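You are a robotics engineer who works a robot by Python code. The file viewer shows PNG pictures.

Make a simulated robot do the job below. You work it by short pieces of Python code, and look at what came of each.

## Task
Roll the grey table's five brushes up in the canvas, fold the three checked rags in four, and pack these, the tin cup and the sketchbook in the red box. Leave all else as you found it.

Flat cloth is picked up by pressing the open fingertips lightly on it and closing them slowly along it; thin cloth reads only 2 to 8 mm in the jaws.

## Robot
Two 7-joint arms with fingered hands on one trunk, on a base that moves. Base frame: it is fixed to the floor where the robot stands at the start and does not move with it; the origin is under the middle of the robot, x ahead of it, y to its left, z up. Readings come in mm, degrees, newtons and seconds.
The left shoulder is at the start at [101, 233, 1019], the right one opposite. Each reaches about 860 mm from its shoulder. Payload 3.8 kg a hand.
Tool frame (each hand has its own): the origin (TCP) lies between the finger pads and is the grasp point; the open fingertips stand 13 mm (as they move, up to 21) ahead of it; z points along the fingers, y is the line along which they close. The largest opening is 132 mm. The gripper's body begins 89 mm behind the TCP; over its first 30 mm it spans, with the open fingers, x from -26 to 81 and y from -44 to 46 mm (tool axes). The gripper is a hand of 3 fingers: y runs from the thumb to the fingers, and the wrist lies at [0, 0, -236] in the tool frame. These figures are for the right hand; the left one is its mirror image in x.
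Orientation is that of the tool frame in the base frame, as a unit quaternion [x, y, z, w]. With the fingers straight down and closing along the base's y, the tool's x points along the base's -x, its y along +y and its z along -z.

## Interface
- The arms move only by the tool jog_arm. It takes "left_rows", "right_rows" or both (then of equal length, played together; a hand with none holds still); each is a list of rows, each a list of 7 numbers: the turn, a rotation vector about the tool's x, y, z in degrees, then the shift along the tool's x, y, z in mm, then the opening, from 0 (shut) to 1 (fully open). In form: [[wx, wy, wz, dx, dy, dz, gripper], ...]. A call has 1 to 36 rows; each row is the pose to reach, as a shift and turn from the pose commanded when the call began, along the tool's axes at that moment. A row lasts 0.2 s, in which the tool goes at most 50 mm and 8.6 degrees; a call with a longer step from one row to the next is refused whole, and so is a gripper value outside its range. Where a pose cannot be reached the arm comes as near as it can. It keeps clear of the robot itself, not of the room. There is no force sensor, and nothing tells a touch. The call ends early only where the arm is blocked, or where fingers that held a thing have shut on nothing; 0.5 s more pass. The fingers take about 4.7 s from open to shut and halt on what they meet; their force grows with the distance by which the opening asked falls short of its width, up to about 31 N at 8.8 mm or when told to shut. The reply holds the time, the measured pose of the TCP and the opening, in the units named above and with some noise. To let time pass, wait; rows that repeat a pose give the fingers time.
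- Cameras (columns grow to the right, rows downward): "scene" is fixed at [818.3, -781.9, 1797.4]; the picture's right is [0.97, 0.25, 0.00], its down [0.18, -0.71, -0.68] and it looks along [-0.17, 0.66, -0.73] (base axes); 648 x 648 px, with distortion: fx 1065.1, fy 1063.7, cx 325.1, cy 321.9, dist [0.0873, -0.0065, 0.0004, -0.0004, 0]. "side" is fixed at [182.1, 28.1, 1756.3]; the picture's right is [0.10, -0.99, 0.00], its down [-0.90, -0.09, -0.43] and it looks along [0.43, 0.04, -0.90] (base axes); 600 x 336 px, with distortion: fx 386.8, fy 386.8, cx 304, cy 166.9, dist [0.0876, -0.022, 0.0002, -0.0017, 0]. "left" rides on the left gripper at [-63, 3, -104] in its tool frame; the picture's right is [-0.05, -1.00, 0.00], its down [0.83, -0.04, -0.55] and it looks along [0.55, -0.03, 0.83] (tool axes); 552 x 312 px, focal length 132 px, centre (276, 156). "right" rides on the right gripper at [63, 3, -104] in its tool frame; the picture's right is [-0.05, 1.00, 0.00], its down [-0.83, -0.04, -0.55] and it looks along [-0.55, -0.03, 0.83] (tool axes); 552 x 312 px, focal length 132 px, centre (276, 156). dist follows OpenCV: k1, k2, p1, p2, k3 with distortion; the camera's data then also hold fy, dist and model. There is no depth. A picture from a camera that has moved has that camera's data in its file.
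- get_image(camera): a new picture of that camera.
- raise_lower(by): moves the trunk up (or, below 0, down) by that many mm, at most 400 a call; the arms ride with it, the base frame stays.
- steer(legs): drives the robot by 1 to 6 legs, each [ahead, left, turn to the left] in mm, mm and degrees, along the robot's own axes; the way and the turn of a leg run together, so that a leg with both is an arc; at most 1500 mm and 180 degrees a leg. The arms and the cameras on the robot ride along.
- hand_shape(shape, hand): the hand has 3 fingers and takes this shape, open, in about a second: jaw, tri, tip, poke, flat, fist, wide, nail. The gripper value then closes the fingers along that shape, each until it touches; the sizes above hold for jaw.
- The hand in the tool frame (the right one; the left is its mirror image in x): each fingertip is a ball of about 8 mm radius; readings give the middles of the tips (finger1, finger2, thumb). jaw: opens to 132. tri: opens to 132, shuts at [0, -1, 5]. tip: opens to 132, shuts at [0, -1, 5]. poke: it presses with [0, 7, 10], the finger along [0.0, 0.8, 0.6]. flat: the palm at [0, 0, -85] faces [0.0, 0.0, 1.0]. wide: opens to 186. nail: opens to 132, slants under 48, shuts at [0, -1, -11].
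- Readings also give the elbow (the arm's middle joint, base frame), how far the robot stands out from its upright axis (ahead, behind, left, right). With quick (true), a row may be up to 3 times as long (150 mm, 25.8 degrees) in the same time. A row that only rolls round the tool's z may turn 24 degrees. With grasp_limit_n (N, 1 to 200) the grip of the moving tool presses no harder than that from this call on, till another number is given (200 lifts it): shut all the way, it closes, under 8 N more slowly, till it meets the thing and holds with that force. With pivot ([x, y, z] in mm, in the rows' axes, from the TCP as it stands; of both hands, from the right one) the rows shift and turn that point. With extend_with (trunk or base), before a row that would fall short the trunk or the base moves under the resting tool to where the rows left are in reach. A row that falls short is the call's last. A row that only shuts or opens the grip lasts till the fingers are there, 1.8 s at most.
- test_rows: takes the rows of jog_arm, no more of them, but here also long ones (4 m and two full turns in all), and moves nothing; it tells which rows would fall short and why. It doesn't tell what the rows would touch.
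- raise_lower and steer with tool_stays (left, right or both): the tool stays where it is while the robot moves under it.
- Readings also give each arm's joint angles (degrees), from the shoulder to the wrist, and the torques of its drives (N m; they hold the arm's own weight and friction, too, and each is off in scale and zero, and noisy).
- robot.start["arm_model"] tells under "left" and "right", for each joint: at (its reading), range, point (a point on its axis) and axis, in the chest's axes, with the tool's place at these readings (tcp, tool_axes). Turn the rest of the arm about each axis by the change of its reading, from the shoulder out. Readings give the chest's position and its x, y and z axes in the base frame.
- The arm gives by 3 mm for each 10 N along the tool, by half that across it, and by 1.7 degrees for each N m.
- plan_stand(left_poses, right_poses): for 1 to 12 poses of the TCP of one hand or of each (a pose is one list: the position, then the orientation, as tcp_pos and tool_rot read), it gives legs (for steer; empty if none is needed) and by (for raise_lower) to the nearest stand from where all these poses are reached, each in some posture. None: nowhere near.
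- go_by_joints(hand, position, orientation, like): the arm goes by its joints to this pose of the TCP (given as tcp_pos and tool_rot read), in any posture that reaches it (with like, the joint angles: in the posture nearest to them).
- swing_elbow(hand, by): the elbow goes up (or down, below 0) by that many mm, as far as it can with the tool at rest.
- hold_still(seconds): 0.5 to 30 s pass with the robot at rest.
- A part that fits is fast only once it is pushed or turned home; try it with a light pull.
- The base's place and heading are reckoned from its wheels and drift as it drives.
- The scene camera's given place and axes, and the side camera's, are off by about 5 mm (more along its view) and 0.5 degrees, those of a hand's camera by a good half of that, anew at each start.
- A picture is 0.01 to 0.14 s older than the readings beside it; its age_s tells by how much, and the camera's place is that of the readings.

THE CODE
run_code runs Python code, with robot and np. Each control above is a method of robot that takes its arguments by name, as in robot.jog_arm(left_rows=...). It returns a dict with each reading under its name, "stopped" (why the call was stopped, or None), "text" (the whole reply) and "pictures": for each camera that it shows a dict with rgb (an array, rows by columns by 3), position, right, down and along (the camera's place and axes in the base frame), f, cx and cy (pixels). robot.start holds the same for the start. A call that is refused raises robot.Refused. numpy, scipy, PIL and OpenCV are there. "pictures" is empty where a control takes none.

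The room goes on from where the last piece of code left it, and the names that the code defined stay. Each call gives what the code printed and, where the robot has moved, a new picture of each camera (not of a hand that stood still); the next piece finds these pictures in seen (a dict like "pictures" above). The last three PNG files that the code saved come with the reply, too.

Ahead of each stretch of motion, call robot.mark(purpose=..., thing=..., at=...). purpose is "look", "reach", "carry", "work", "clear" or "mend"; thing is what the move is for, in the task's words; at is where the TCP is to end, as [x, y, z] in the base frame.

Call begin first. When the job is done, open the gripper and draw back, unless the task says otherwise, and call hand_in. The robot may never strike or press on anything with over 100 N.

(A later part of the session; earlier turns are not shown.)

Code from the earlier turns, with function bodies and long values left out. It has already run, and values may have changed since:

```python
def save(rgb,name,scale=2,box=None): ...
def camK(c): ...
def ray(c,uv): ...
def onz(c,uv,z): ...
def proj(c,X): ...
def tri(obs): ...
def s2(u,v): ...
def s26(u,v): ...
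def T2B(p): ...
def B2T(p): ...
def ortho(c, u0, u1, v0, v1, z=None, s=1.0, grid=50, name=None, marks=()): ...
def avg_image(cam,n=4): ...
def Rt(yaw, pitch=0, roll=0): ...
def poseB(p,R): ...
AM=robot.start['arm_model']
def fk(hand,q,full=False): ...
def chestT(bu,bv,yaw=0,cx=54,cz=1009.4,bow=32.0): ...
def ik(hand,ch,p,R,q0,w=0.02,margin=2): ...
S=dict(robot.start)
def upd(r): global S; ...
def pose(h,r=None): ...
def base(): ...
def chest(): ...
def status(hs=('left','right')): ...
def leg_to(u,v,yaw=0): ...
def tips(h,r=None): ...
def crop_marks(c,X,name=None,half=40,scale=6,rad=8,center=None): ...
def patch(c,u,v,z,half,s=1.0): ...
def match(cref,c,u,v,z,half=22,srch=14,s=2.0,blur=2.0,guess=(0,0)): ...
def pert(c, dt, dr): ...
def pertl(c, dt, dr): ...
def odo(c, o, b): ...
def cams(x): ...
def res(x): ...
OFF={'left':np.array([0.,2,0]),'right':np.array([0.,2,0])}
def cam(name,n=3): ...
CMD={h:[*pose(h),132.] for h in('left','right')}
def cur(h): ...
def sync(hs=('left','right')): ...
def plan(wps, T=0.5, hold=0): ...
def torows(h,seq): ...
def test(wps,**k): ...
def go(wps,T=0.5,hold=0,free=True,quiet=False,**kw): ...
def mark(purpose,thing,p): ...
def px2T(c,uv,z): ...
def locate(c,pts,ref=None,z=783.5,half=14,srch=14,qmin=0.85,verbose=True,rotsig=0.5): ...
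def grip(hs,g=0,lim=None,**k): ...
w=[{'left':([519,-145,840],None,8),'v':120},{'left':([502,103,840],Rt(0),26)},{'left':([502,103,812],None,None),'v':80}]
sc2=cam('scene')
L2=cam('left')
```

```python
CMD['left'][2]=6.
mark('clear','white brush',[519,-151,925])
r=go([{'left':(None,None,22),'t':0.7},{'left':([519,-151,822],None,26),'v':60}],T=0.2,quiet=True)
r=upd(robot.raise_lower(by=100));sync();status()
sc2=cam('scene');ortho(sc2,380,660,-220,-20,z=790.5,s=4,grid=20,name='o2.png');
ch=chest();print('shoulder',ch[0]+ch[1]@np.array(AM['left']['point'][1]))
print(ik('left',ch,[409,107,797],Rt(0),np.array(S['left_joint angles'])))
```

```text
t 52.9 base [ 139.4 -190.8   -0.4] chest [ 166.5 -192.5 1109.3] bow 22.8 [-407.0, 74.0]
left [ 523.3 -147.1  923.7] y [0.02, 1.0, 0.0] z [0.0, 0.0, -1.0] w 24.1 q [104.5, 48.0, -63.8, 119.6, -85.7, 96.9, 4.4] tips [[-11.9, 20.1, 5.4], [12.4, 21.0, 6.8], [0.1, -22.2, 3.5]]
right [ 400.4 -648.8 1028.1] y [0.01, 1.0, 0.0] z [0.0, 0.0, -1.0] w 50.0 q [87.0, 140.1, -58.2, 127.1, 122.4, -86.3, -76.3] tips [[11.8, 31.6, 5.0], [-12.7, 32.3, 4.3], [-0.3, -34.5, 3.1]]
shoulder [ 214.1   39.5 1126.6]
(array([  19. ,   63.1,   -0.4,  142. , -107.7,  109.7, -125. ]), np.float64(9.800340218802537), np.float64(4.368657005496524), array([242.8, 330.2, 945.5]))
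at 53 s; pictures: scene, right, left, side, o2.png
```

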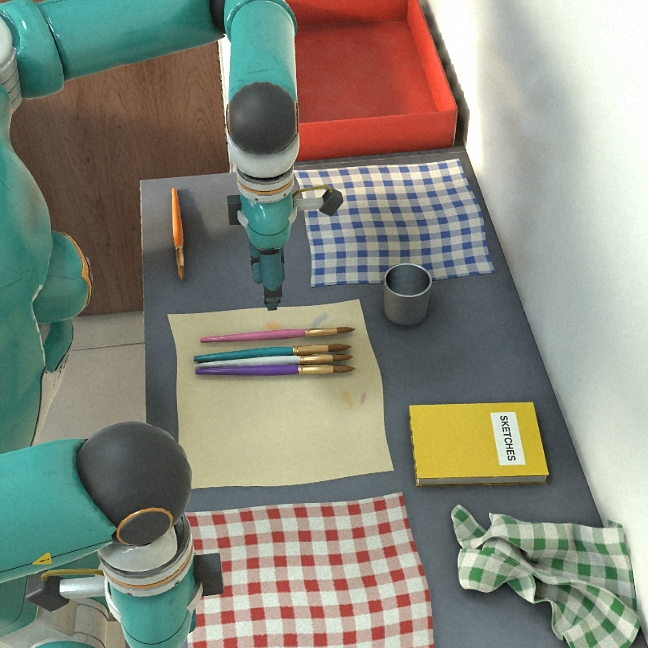

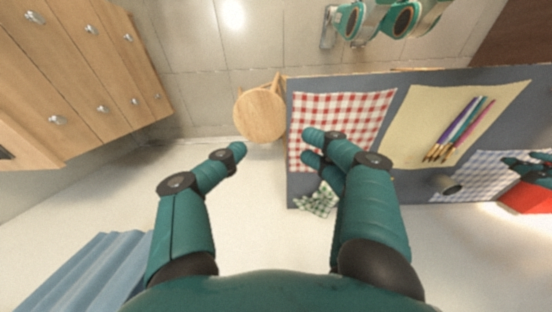

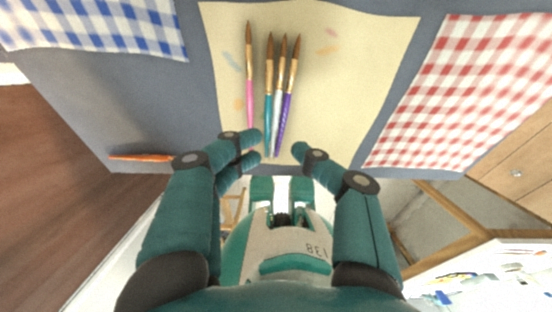

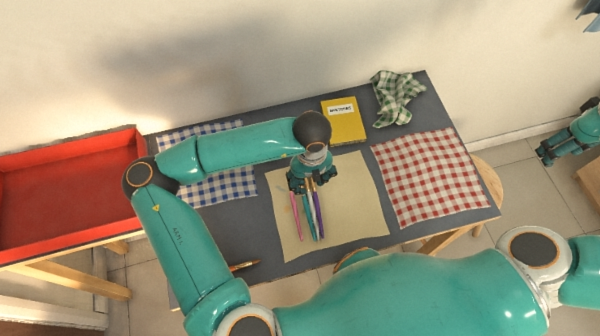

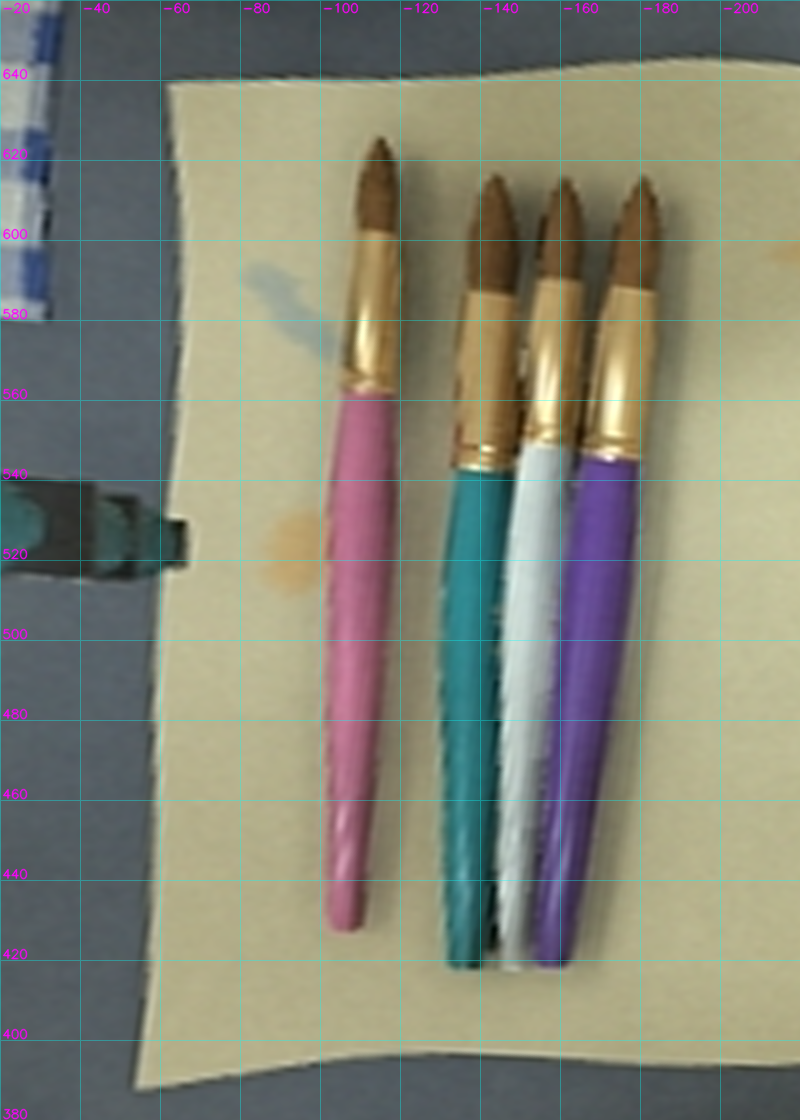

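```python
mark('reach','orange brush',[408,106,812])
r=upd(robot.raise_lower(by=65));sync();status()
ch=chest();print('shoulder',ch[0]+ch[1]@np.array(AM['left']['point'][1]))
w=[{'left':([470,106,860],Rt(0.5),26)},{'left':([415,106,828],None,None),'v':150},{'left':([407,106,812],None,None),'v':70}]
rr=test(w)
if 'every row' in rr['text']:
    r=go(w,T=0.4)
    L2=cam('left')
    ortho(L2,340,480,-20,220,z=788,s=4,grid=20,name='o1.png',marks=[[408.7,106.9]])
```

```text
t 54.2 base [ 139.4 -190.8   -0.4] chest [ 127.1 -192.3 1176.1] bow 9.7 [-472.0, 9.0]
left [ 522.4 -147.3  986.7] y [0.02, 1.0, 0.0] z [-0.0, 0.0, -1.0] w 24.1 q [90.0, 42.6, -63.0, 110.9, -88.5, 97.6, -3.4] tips [[-11.9, 20.1, 5.4], [12.4, 21.0, 6.8], [0.1, -22.2, 3.5]]
right [ 401.4 -648.6 1091.9] y [0.01, 1.0, 0.0] z [-0.0, 0.0, -1.0] w 50.0 q [64.4, 128.2, -49.0, 121.8, 120.4, -85.3, -73.0] tips [[11.8, 31.6, 5.0], [-12.7, 32.3, 4.3], [-0.3, -34.5, 3.1]]
shoulder [ 169.6   39.8 1203. ]
17 rows: every row is in reach
left fingertips at the last pose, as now bent (base frame): [[364.0, 252.0, 811.0], [356.0, 275.0, 811.0], [321.0, 247.0, 813.0]]
t=57.9 rows=16 left at [407.5 105.7 814.3] err [ 0.5 -0.3  2.3] [-0.  -0.2 -0.2] w 24.1 tips [[-11.9, 20.1, 5.4], [12.4, 21.0, 6.8], [0.1, -22.2, 3.5]] q [50.2, 87.6, -68.2, 137.5, -112.2, 68.8, -112.3]
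at 58 s; pictures: scene, right, left, side, o1.png
```

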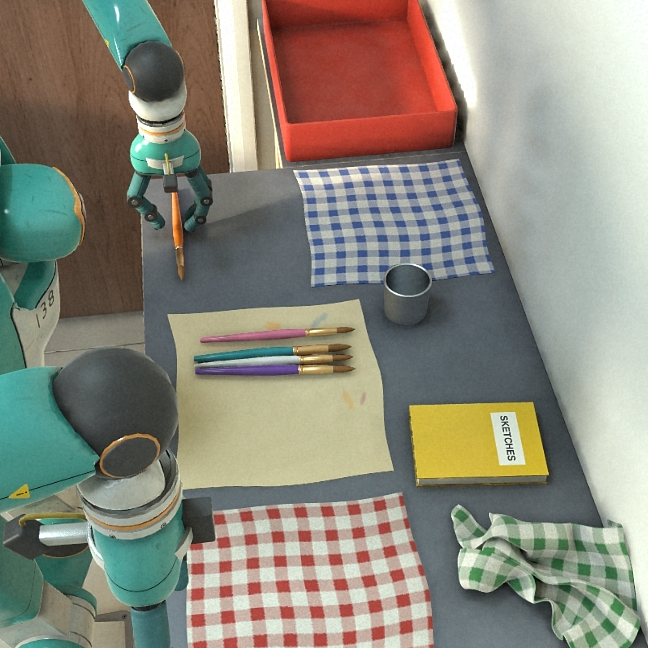

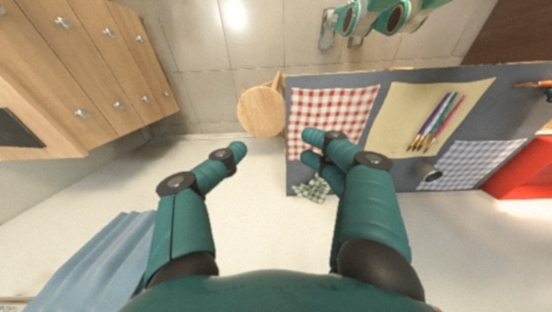

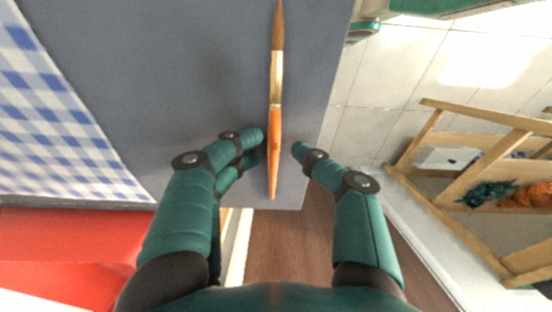

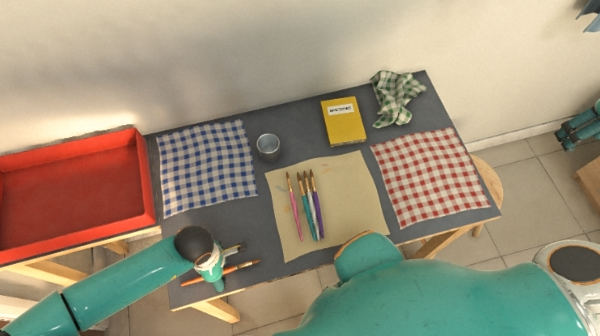

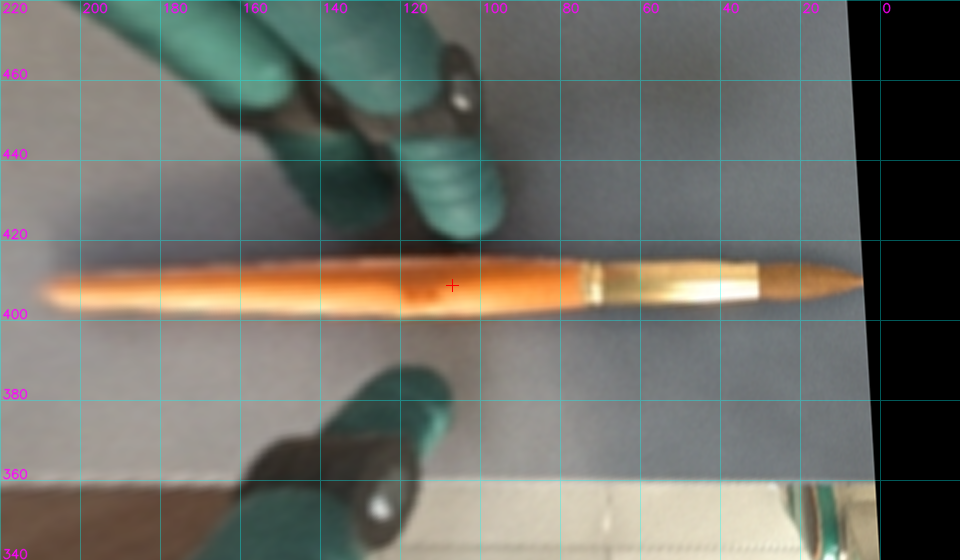

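```python
sync(['left'])
mark('reach','orange brush',[408.7,106,795])
r=go([{'left':([408.7,106,794.5],None,23),'v':45}],T=0.3,free=False)
print(S['left_joint torques'],S['chest position'])
if pose('left')[0][2]-CMD['left'][0][2]<0.3:
    r=go([{'left':([408.7,106,793],None,21),'v':45}],T=0.0,free=False)
r=grip('left',0,6)
save(cam('left')['rgb'],'l.png',5,(176,0,376,240))
```

```text
t=59.1 rows=4 left at [409.4 105.4 795.4] err [ 0.7 -0.6  0.9] [0. 0. 0.] w 21.9 tips [[-11.8, 19.6, 5.5], [12.3, 19.1, 5.4], [-0.5, -20.9, 3.8]] q [50.0, 85.5, -71.4, 135.2, -115.2, 67.1, -111.9]
[7.28, 9.38, 5.04, 0.94, -0.14, 0.02, -0.03] [188.5, -131.3, 1176.7]
t=60.6 rows=1 left at [409.5 105.3 795.4] err [ 0.8 -0.7  0.9] [0. 0. 0.] w 6.3 tips [[-12.1, 10.8, 5.8], [11.9, 12.6, 6.0], [0.4, -12.2, 4.6]] q [50.1, 85.5, -71.4, 135.1, -115.1, 67.1, -111.9]
at 61 s; pictures: scene, left, side, l.png
```

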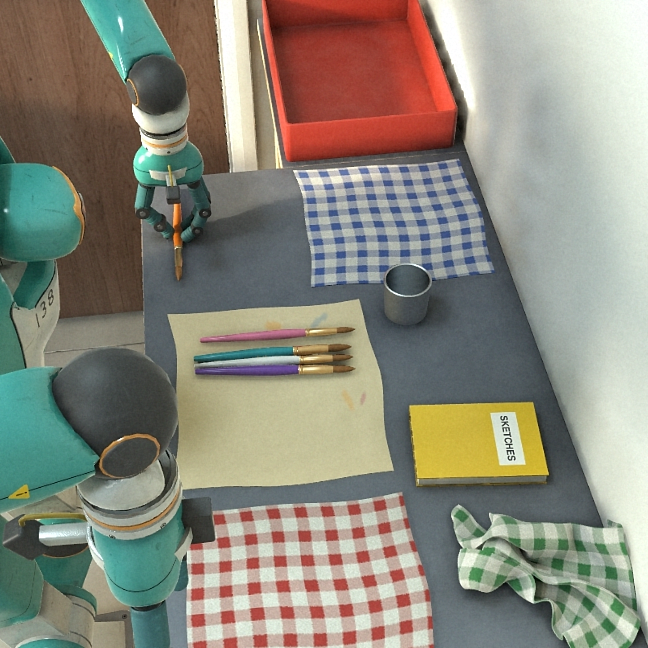

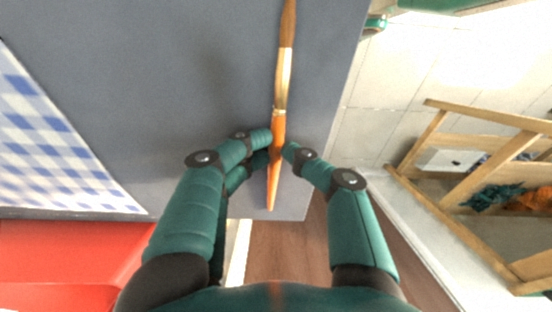

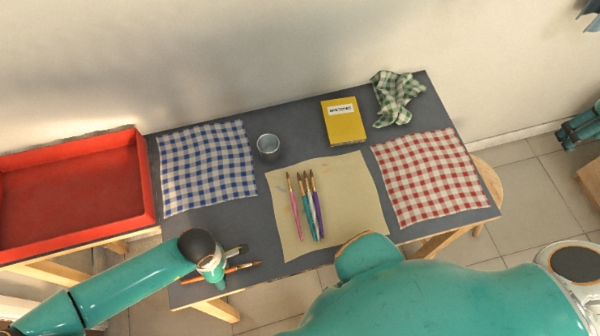

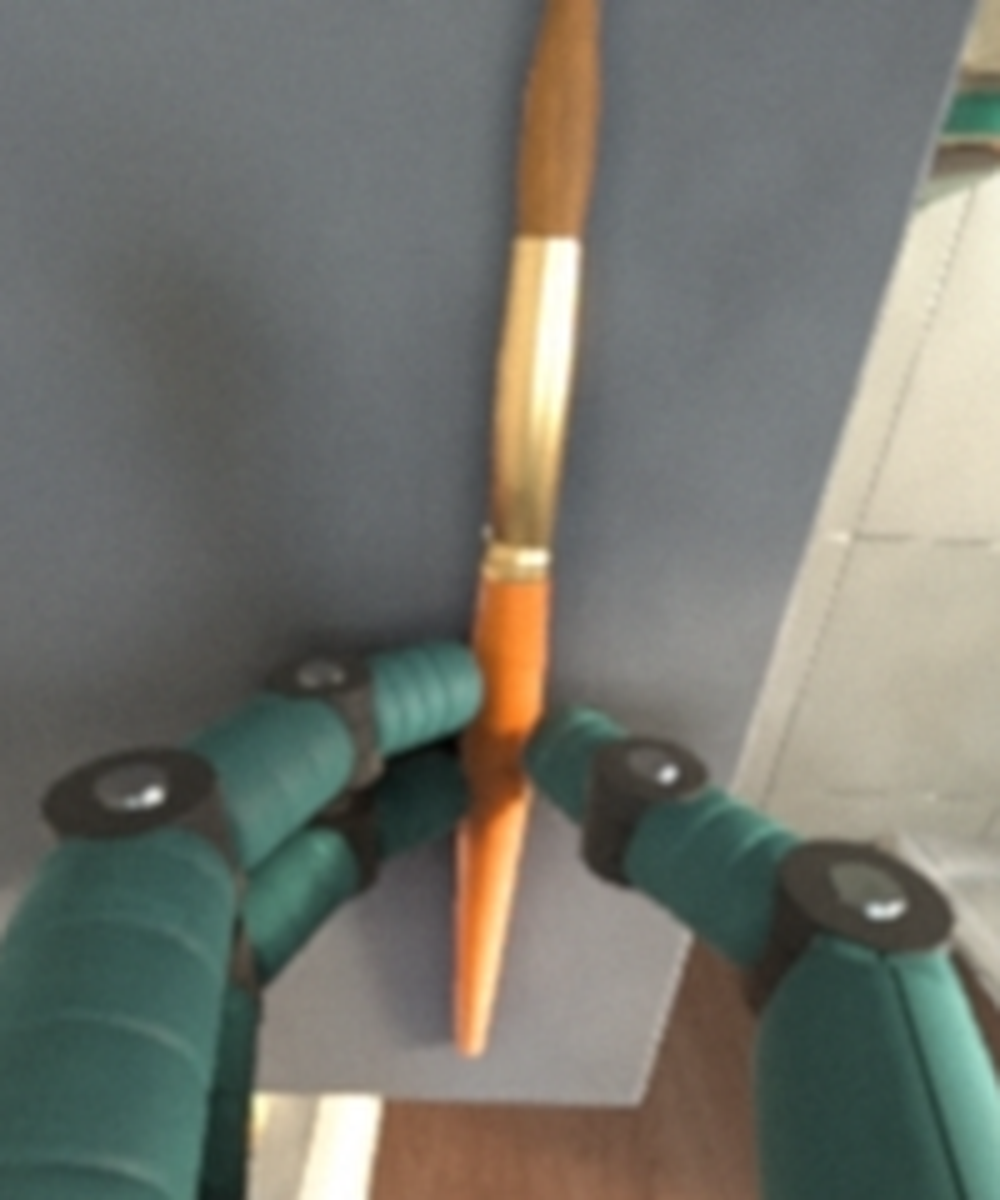

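```python
mark('carry','orange brush',[519,-158.5,811])
r=go([{'left':([412,105,808],None,None),'v':50},{'left':([425,95,828],None,None),'v':100},{'left':([519,-158.5,828],Rt(87),None)},{'left':([519,-158.5,811.5],None,None),'v':60}],T=0.4)
L2=cam('left')
save(L2['rgb'],'l.png',5,(176,0,376,240))
```

```text
STOPPED: stopped in row 8 (left hand): the held thing left the tool; the commanded pose is now the measured one
t: 62.4
left_tcp_pos: [422.6, 186.0, 831.1]
left_tool_rot: [0.334, 0.943, 0.001, 0.001]
left_grip_width: 0.0
left_shape: jaw
left_fingertips: [[-12.1, 3.8, 4.4], [12.1, 5.3, 4.5], [0.1, -3.7, 2.7]]
left_joint angles: [59.5, 66.9, -66.0, 130.3, -110.0, 83.0, -74.2]
left_joint torques: [11.4, 7.3, 6.43, 1.37, -0.08, 0.09, -0.04]
left_elbow: [229.0, 410.0, 1113.0]
right_tcp_pos: [614.4, -451.8, 1094.3]
right_tool_rot: [-0.188, 0.982, -0.001, 0.002]
right_grip_width: 50.0
right_shape: jaw
right_fingertips: [[11.8, 31.6, 5.0], [-12.7, 32.3, 4.3], [-0.3, -34.5, 3.1]]
right_joint angles: [64.5, 128.3, -49.0, 121.9, 120.3, -85.3, -72.9]
right_joint torques: [3.24, 7.16, 5.48, -2.91, 0.05, 0.05, 0.0]
right_elbow: [364.9, -618.0, 1339.2]
left joints allow a turn about the tool's z of: [100.0, -260.0]
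trunk travel left (down, up): [-473.0, 9.0]
robot x, y, heading: [200.7, -124.7, 21.6]
stands out: [380.0, 280.0, 550.0, 590.0]
chest position: [188.8, -131.3, 1176.6]
chest axes: [[0.919, 0.358, -0.1649], [-0.3629, 0.9318, 0.0002], [0.1538, 0.0597, 0.9863]]
stopped in row 8 (left hand): the held thing left the tool; the commanded pose is now the measured one
t=62.4 rows=17 left at [457.7  10.6 828.1] err [0. 0. 0.] [0. 0. 0.] w 0.0 tips [[-12.1, 3.8, 4.4], [12.1, 5.3, 4.5], [0.1, -3.7, 2.7]] q [59.5, 66.9, -66.0, 130.3, -110.0, 83.0, -74.2]
at 62 s; pictures: scene, left, side, l.png
```

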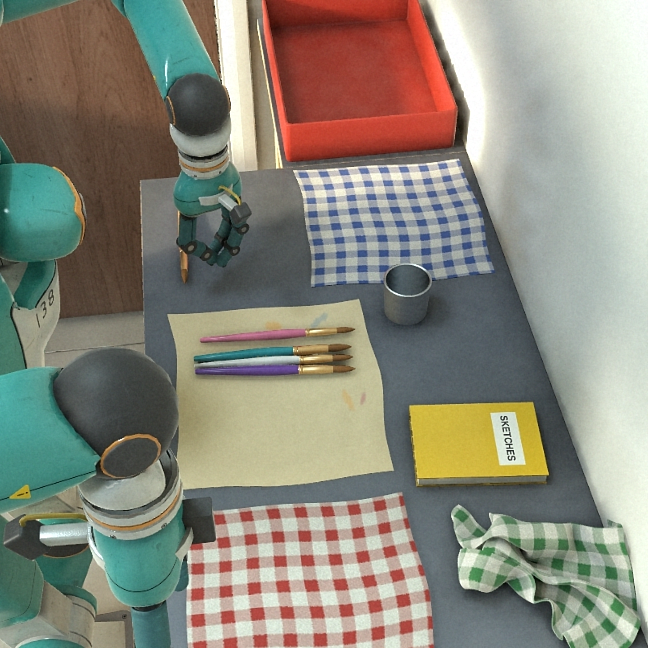

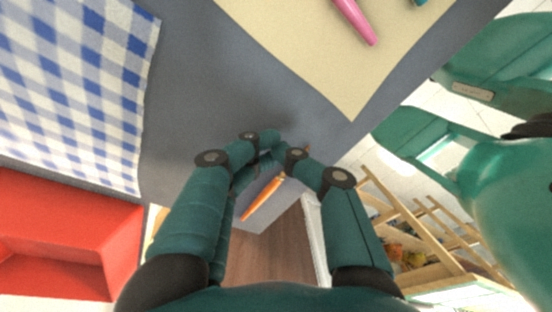

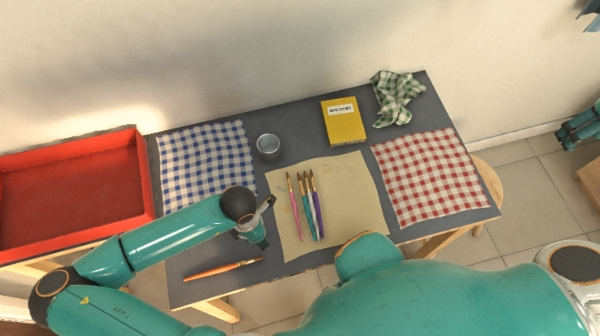

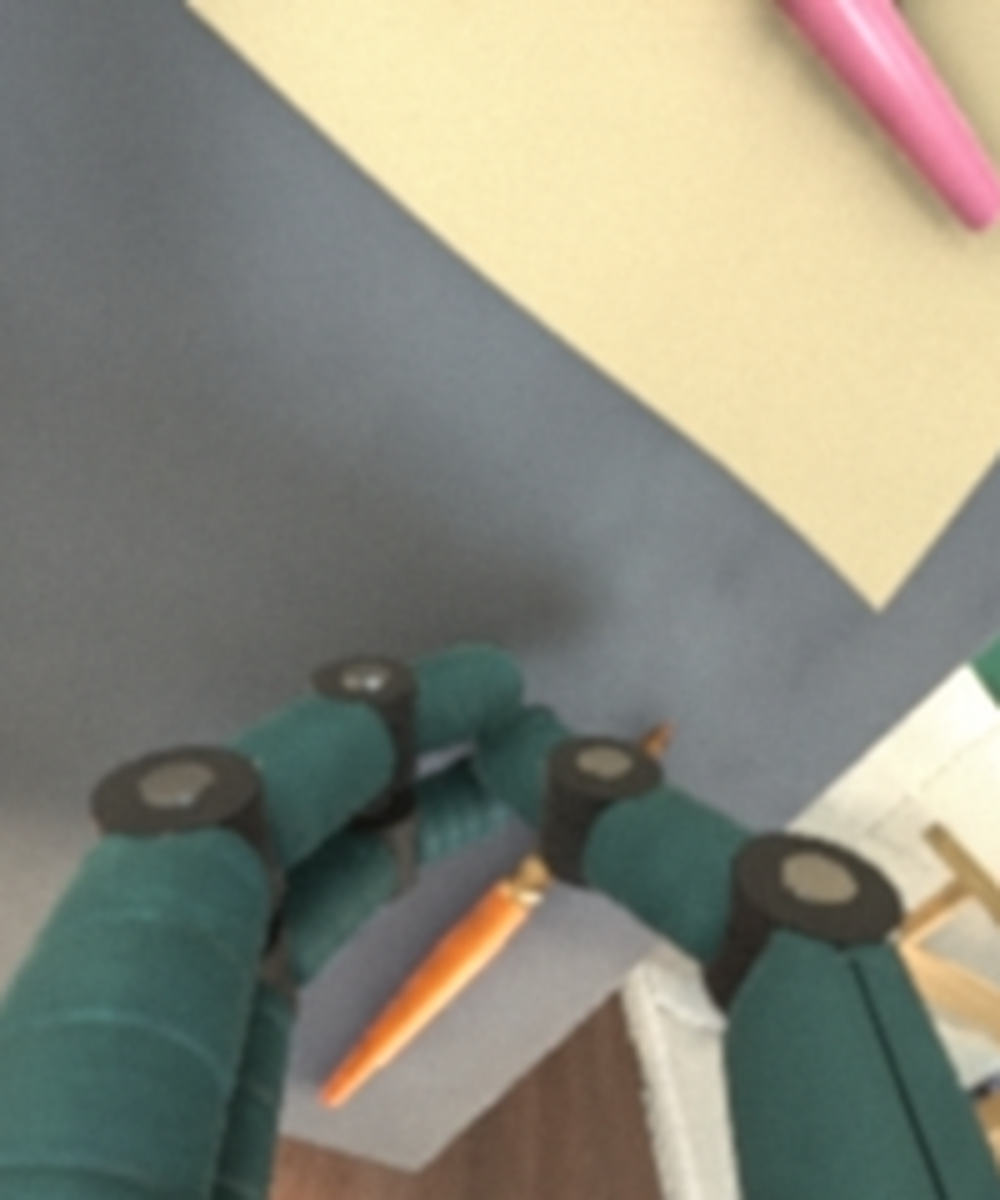

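```python
sd2=cam('side');ortho(sd2,340,480,-20,220,z=787.5,s=4,grid=20,name='o2.png')
mark('mend','orange brush',[413,100,815])
r=upd(robot.hand_shape(shape='nail',hand='left'));sync(['left']);CMD['left'][2]=132.
status(['left']);print(r['text'])
```

```text
t 63.3 base [ 139.4 -190.8   -0.4] chest [ 125.8 -192.2 1176.6] bow 9.5 [-473.0, 9.0]
left [461.6  14.1 831.1] y [0.88, 0.48, 0.0] z [0.0, -0.0, -1.0] w 132.1 q [59.6, 66.9, -66.0, 130.2, -109.9, 83.0, -74.3] tips [[-11.8, 70.4, 7.2], [11.8, 66.6, 8.7], [-0.1, -72.5, 5.7]]
t: 63.3
left_tcp_pos: [422.7, 186.0, 831.1]
left_tool_rot: [0.334, 0.942, 0.0, 0.002]
left_grip_width: 132.1
left_shape: nail
left_fingertips: [[-11.8, 70.4, 7.2], [11.8, 66.6, 8.7], [-0.1, -72.5, 5.7]]
left_joint angles: [59.6, 66.9, -66.0, 130.2, -109.9, 83.0, -74.3]
left_joint torques: [11.09, 8.95, 6.66, 1.66, -0.16, -0.01, -0.07]
left_elbow: [229.0, 410.0, 1113.0]
right_tcp_pos: [614.2, -451.8, 1094.3]
right_tool_rot: [-0.187, 0.982, -0.001, 0.002]
right_grip_width: 50.0
right_shape: jaw
right_fingertips: [[11.8, 31.6, 5.0], [-12.7, 32.3, 4.3], [-0.3, -34.5, 3.1]]
right_joint angles: [64.5, 128.3, -49.0, 121.9, 120.3, -85.3, -72.9]
right_joint torques: [3.03, 6.75, 5.6, -2.79, 0.05, 0.01, 0.02]
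right_elbow: [364.9, -618.0, 1339.2]
trunk travel left (down, up): [-473.0, 9.0]
robot x, y, heading: [200.7, -124.7, 21.6]
stands out: [400.0, 280.0, 550.0, 590.0]
chest position: [188.6, -131.1, 1176.6]
chest axes: [[0.9191, 0.3579, -0.1648], [-0.3629, 0.9318, 0.0], [0.1536, 0.0598, 0.9863]]
at 63 s; pictures: scene, left, side, o2.png
```

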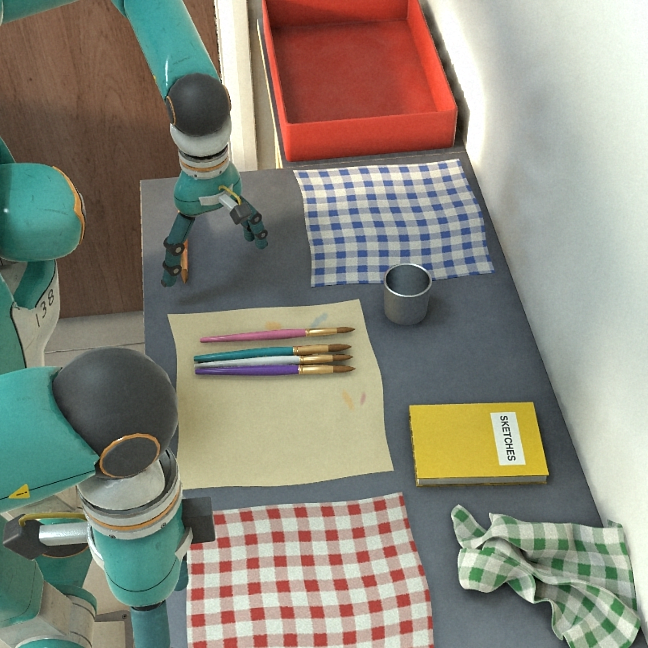

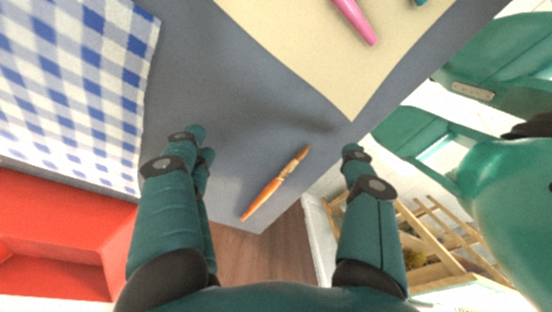

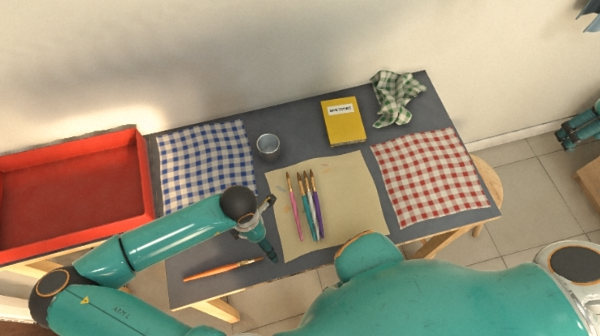

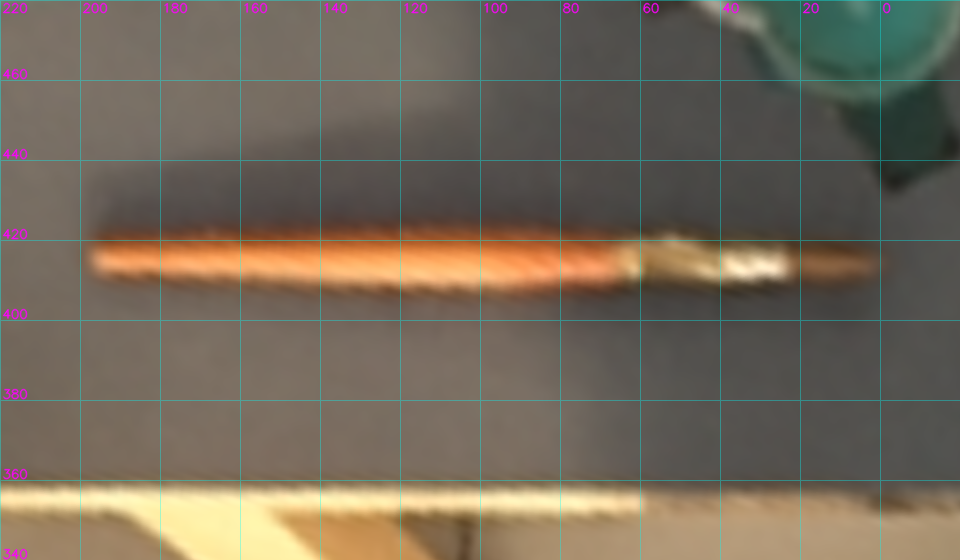

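```python
mark('mend','orange brush',[415,98,808])
r=go([{'left':([416,98,824],Rt(-0.6),50)},{'left':([415,98,808],None,24),'v':70}],T=0.4)
L2=cam('left');sc2=cam('scene')
ortho(L2,340,480,-20,220,z=792,s=4,grid=20,name='o1.png',marks=[[415,98]])
a=crop_marks(sc2,tips('left')-T2B(OFF['left']),half=60,scale=7,name='m.png')
```

```text
t=68.3 rows=21 left at [414.5  98.6 808.3] err [-0.5  0.6  0.3] [ 0.1 -0.1  0.2] w 24.3 tips [[-12.4, 19.7, -9.7], [12.4, 20.0, -10.8], [0.3, -22.1, -12.3]] q [50.8, 84.9, -68.9, 135.8, -112.9, 69.8, -112.4]
at 68 s; pictures: scene, left, side, o1.png, m.png
```

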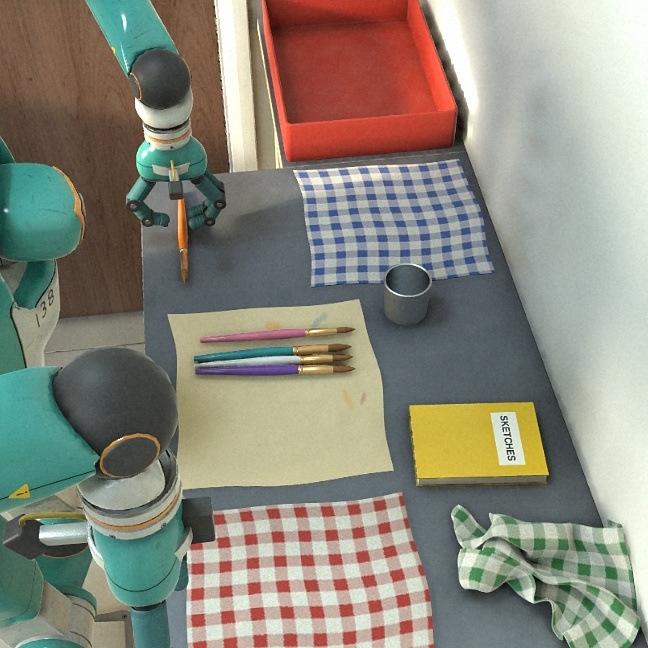

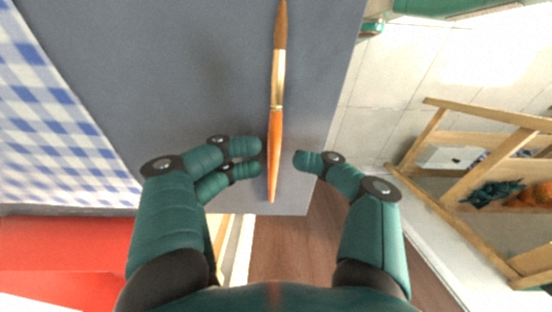

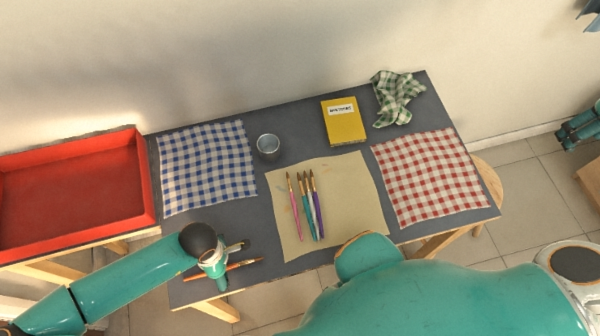

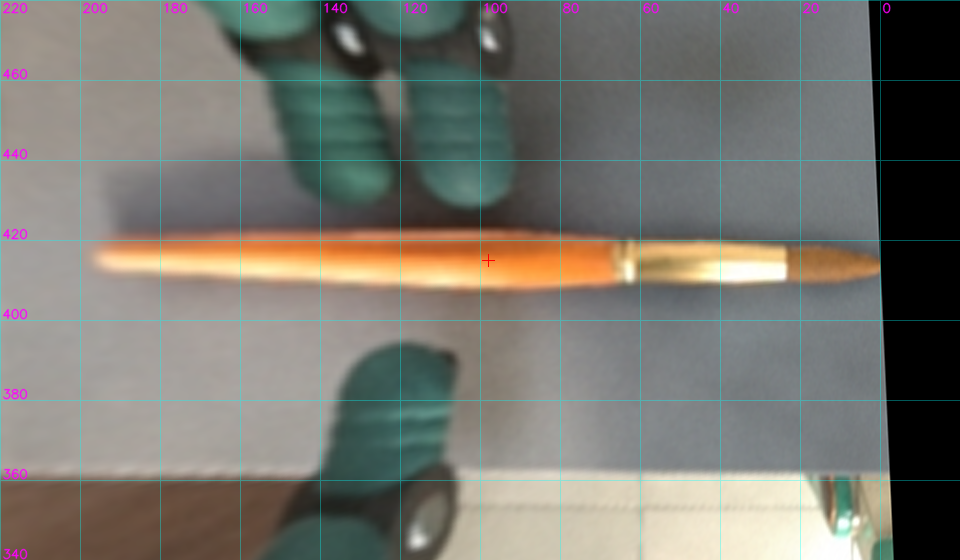

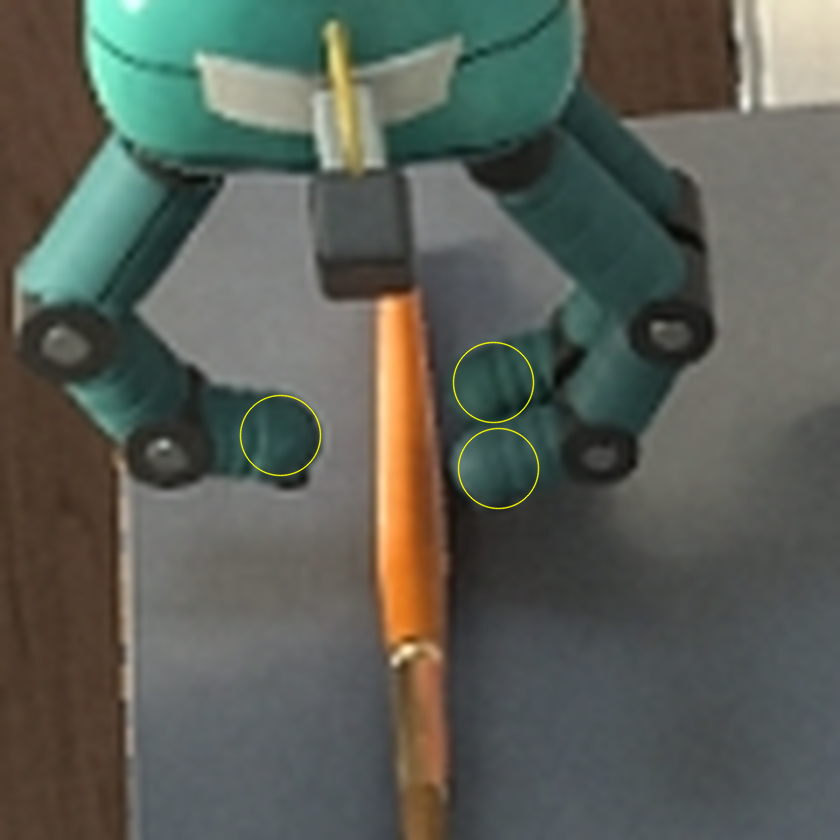

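```python
sync(['left'])
mark('mend','orange brush',[416,98,780])
r=go([{'left':([416,98,790],None,None),'v':60},{'left':([416,98,780.5],None,None),'v':25}],T=0.3,free=False)
print(S['left_joint torques'])
for z in (778.5,776.5):
    if pose('left')[0][2]-CMD['left'][0][2]<1.2:
        r=go([{'left':([416,98,z],None,None),'v':45}],T=0.0,free=False);print(S['left_joint torques'])
r=grip('left',0,5)
save(cam('left')['rgb'],'l.png',5,(176,0,376,240))
```

```text
t=69.7 rows=5 left at [416.4  97.7 780.8] err [ 0.4 -0.3  0.3] [0. 0. 0.] w 24.3 tips [[-12.3, 19.1, -10.4], [12.4, 19.9, -10.5], [0.3, -22.1, -12.3]] q [48.5, 81.7, -70.4, 132.7, -117.0, 68.4, -112.2]
[8.31, 9.88, 5.51, 1.83, -0.2, -0.08, -0.07]
t=70.3 rows=1 left at [416.2  97.4 778.6] err [ 0.2 -0.6  0.1] [0. 0. 0.] w 24.3 tips [[-12.3, 19.1, -10.4], [12.4, 19.9, -10.5], [0.3, -22.1, -12.3]] q [48.3, 81.5, -70.5, 132.4, -117.3, 68.3, -112.2]
[8.42, 10.43, 5.81, 2.2, -0.13, -0.04, -0.03]
t=71.0 rows=1 left at [416.5  97.4 777.2] err [ 0.5 -0.6  0.7] [ 0.1 -0.1 -0. ] w 24.7 tips [[-12.3, 19.1, -10.4], [12.1, 20.0, -10.9], [-0.2, -20.8, -11.6]] q [48.2, 81.3, -70.6, 132.3, -117.5, 68.2, -112.2]
[7.79, 10.31, 5.24, 2.22, -0.01, -0.09, -0.06]
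t=72.3 rows=1 left at [416.7  97.2 777. ] err [ 0.7 -0.8  0.5] [ 0.1 -0.1 -0. ] w 10.1 tips [[-11.6, 10.5, -11.2], [12.7, 12.2, -11.4], [-0.1, -14.5, -12.8]] q [48.2, 81.3, -70.6, 132.3, -117.5, 68.2, -112.2]
at 72 s; pictures: scene, left, side, l.png
```

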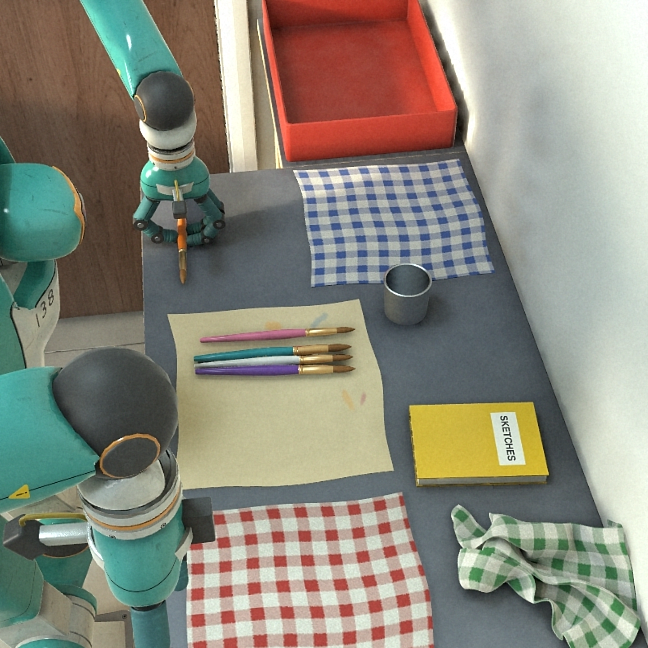

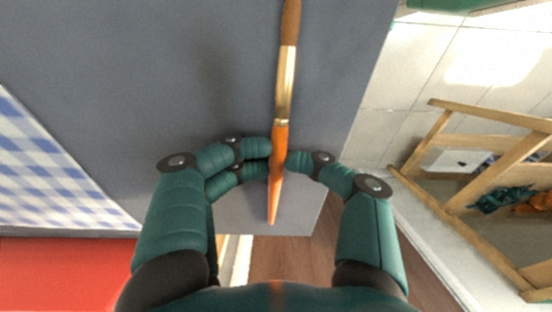

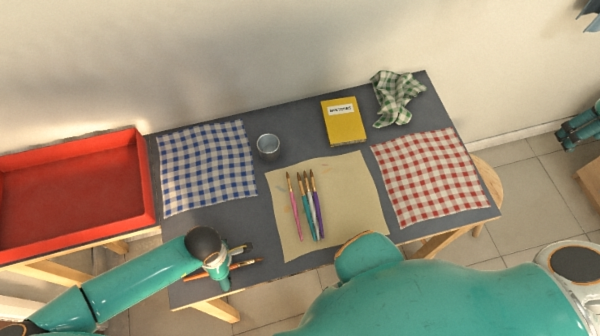

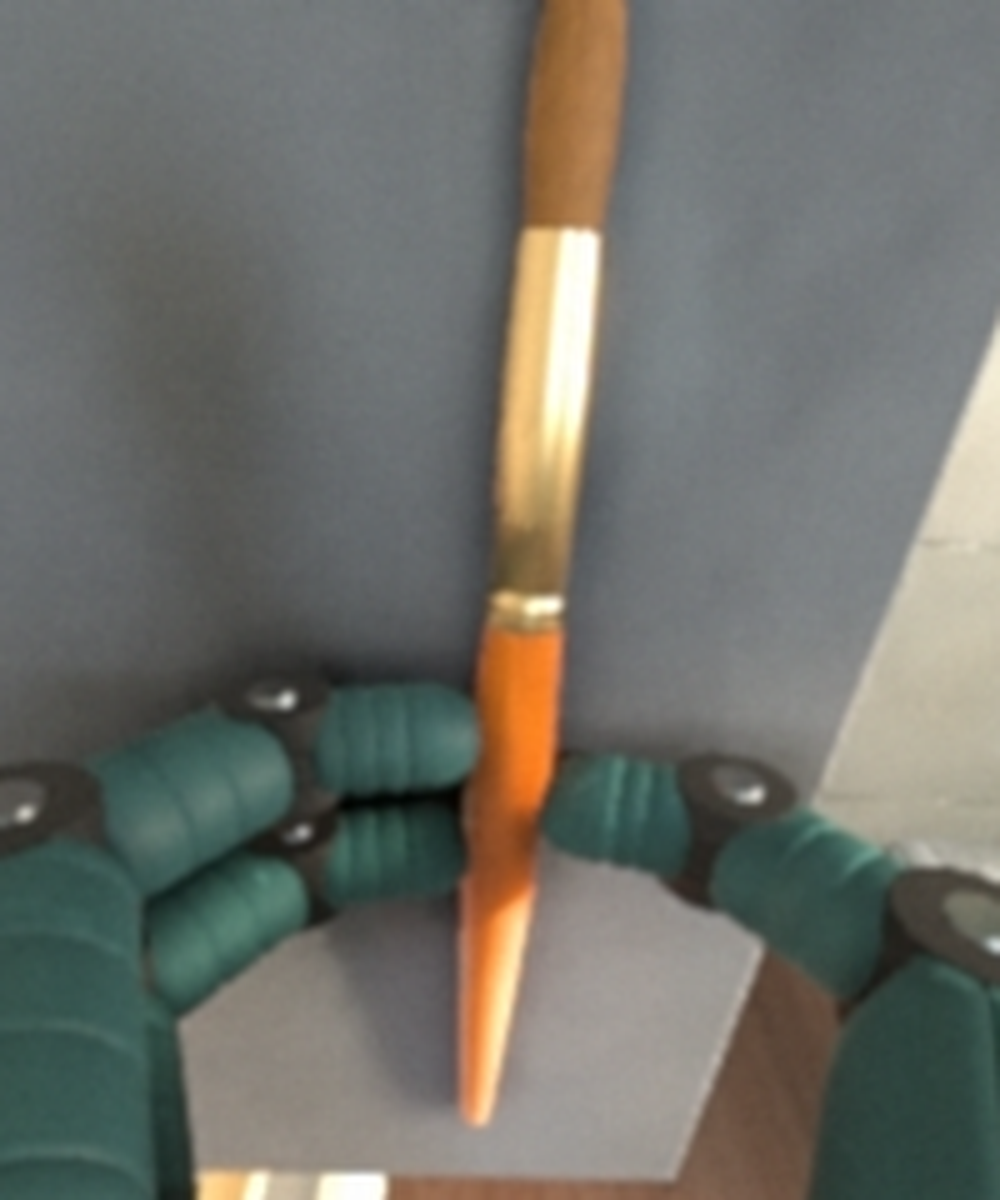

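```python
mark('carry','orange brush',[519,-158,797])
r=go([{'left':([416,98,797],None,None),'v':40},{'left':([425,90,812],None,None),'v':100},{'left':([519,-158,812],Rt(87),None)},{'left':([519,-158,797],None,None),'v':50}],T=0.4)
L2=cam('left')
save(L2['rgb'],'l.png',5,(176,0,376,240))
```

```text
t=76.4 rows=18 left at [ 518.7 -158.6  796.9] err [-0.3 -0.6 -0.1] [0.  0.1 0. ] w 9.7 tips [[-11.6, 10.5, -11.2], [12.6, 12.0, -11.0], [-0.4, -14.8, -12.6]] q [64.4, 31.5, -63.9, 103.1, -117.7, 94.2, -13.6]
at 76 s; pictures: scene, left, side, l.png
```

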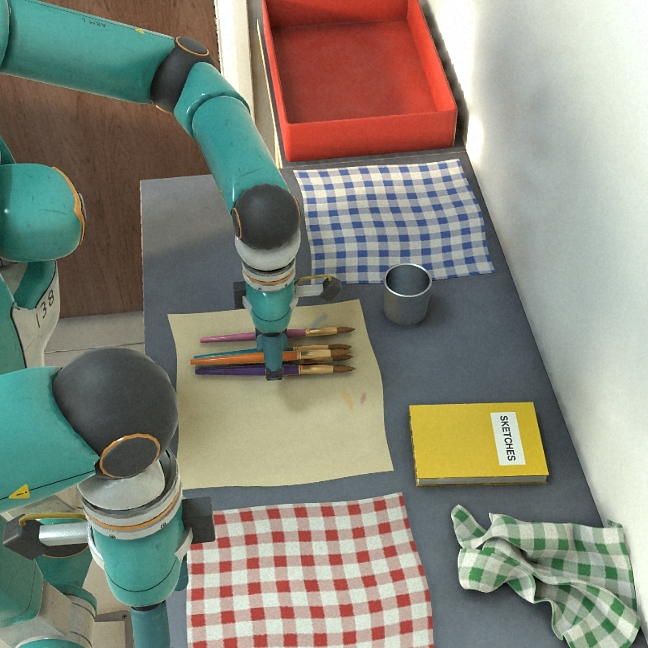

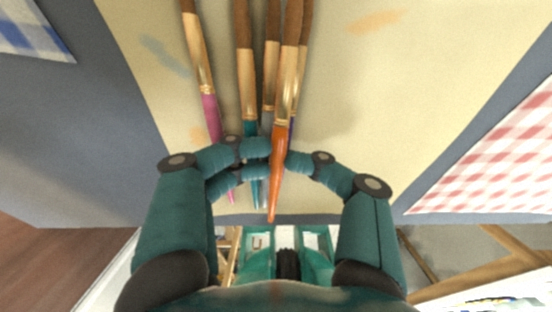

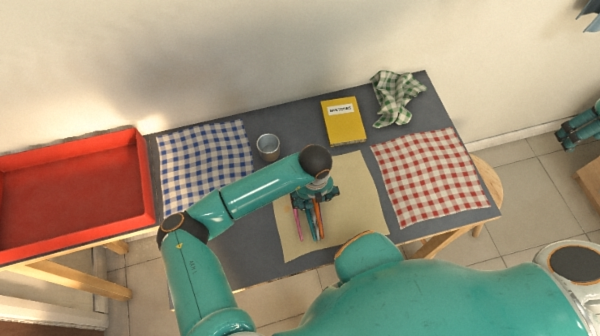

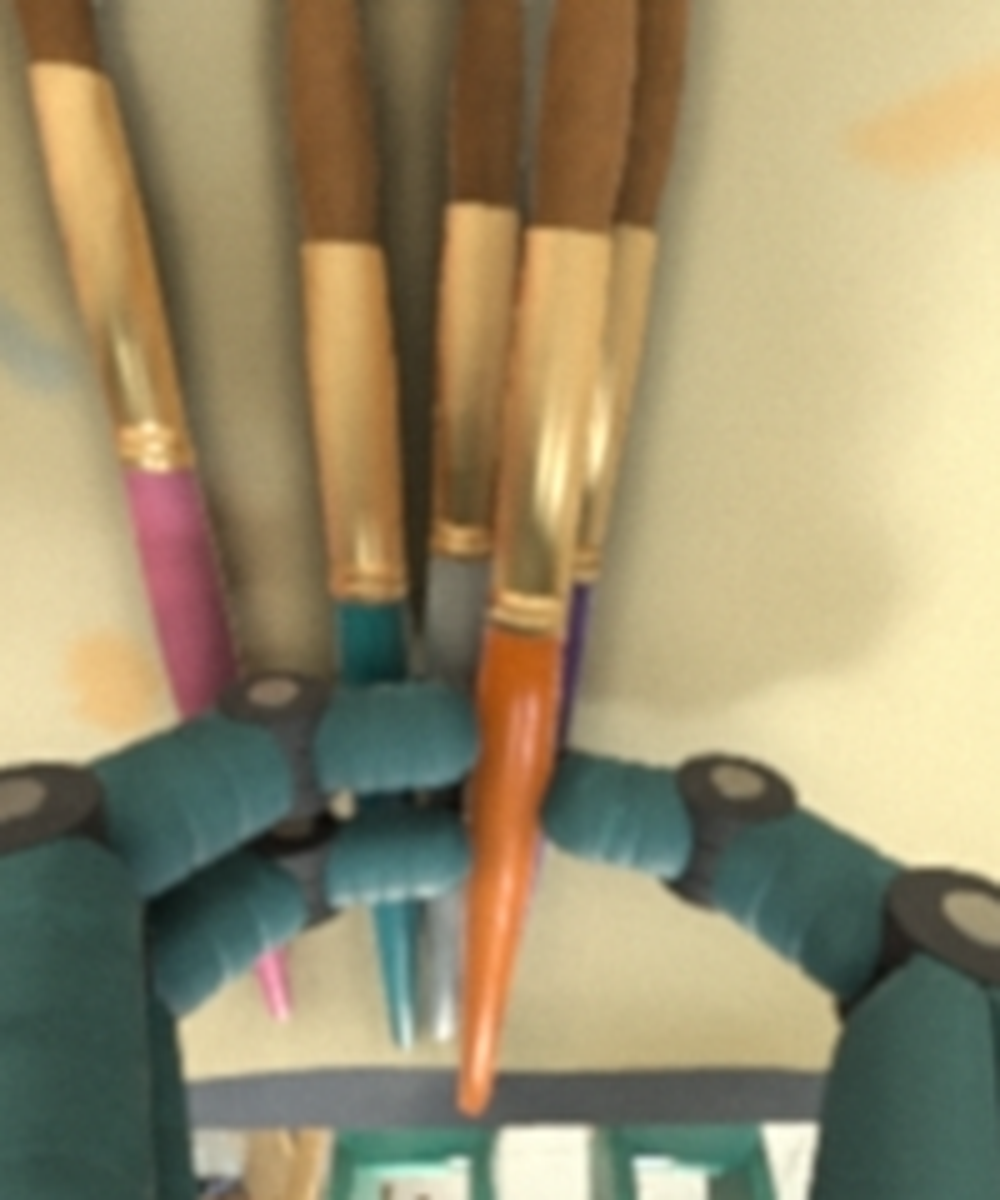

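```python
r=go([{'left':([519,-156.5,795],None,None),'v':20}],T=0.0,quiet=True)
CMD['left'][2]=10.
mark('clear','orange brush',[519,-147,832])
r=go([{'left':(None,None,24),'t':0.8},{'left':([521,-147,832],Rt(88),None),'v':80}],T=0.3)
r=upd(robot.hand_shape(shape='jaw',hand='left'));CMD['left'][2]=132.
L2=cam('left');sc2=cam('scene');ortho(sc2,380,660,-220,-20,z=790.5,s=4,grid=20,name='o2.png');ortho(L2,380,660,-220,-20,z=792,s=4,grid=20,name='o1.png');status(['left'])
```

```text
t=79.5 rows=8 left at [ 520.6 -147.2  831.6] err [-0.4 -0.2 -0.4] [-0.1 -0.1 -0.1] w 23.4 tips [[-11.9, 20.4, -11.4], [11.7, 20.1, -11.4], [-1.1, -19.7, -12.6]] q [66.2, 34.4, -61.1, 106.9, -114.0, 97.2, -12.0]
t 80.4 base [ 139.4 -190.8   -0.4] chest [ 126.1 -192.2 1176.3] bow 9.6 [-473.0, 9.0]
left [ 524.4 -143.7  834.5] y [0.04, 1.0, -0.0] z [0.0, -0.0, -1.0] w 128.8 q [66.3, 34.4, -61.1, 106.9, -114.0, 97.2, -12.0] tips [[-11.1, 70.2, 6.7], [12.2, 69.6, 5.3], [0.4, -73.8, 4.5]]
at 80 s; pictures: scene, left, side, o2.png, o1.png
```

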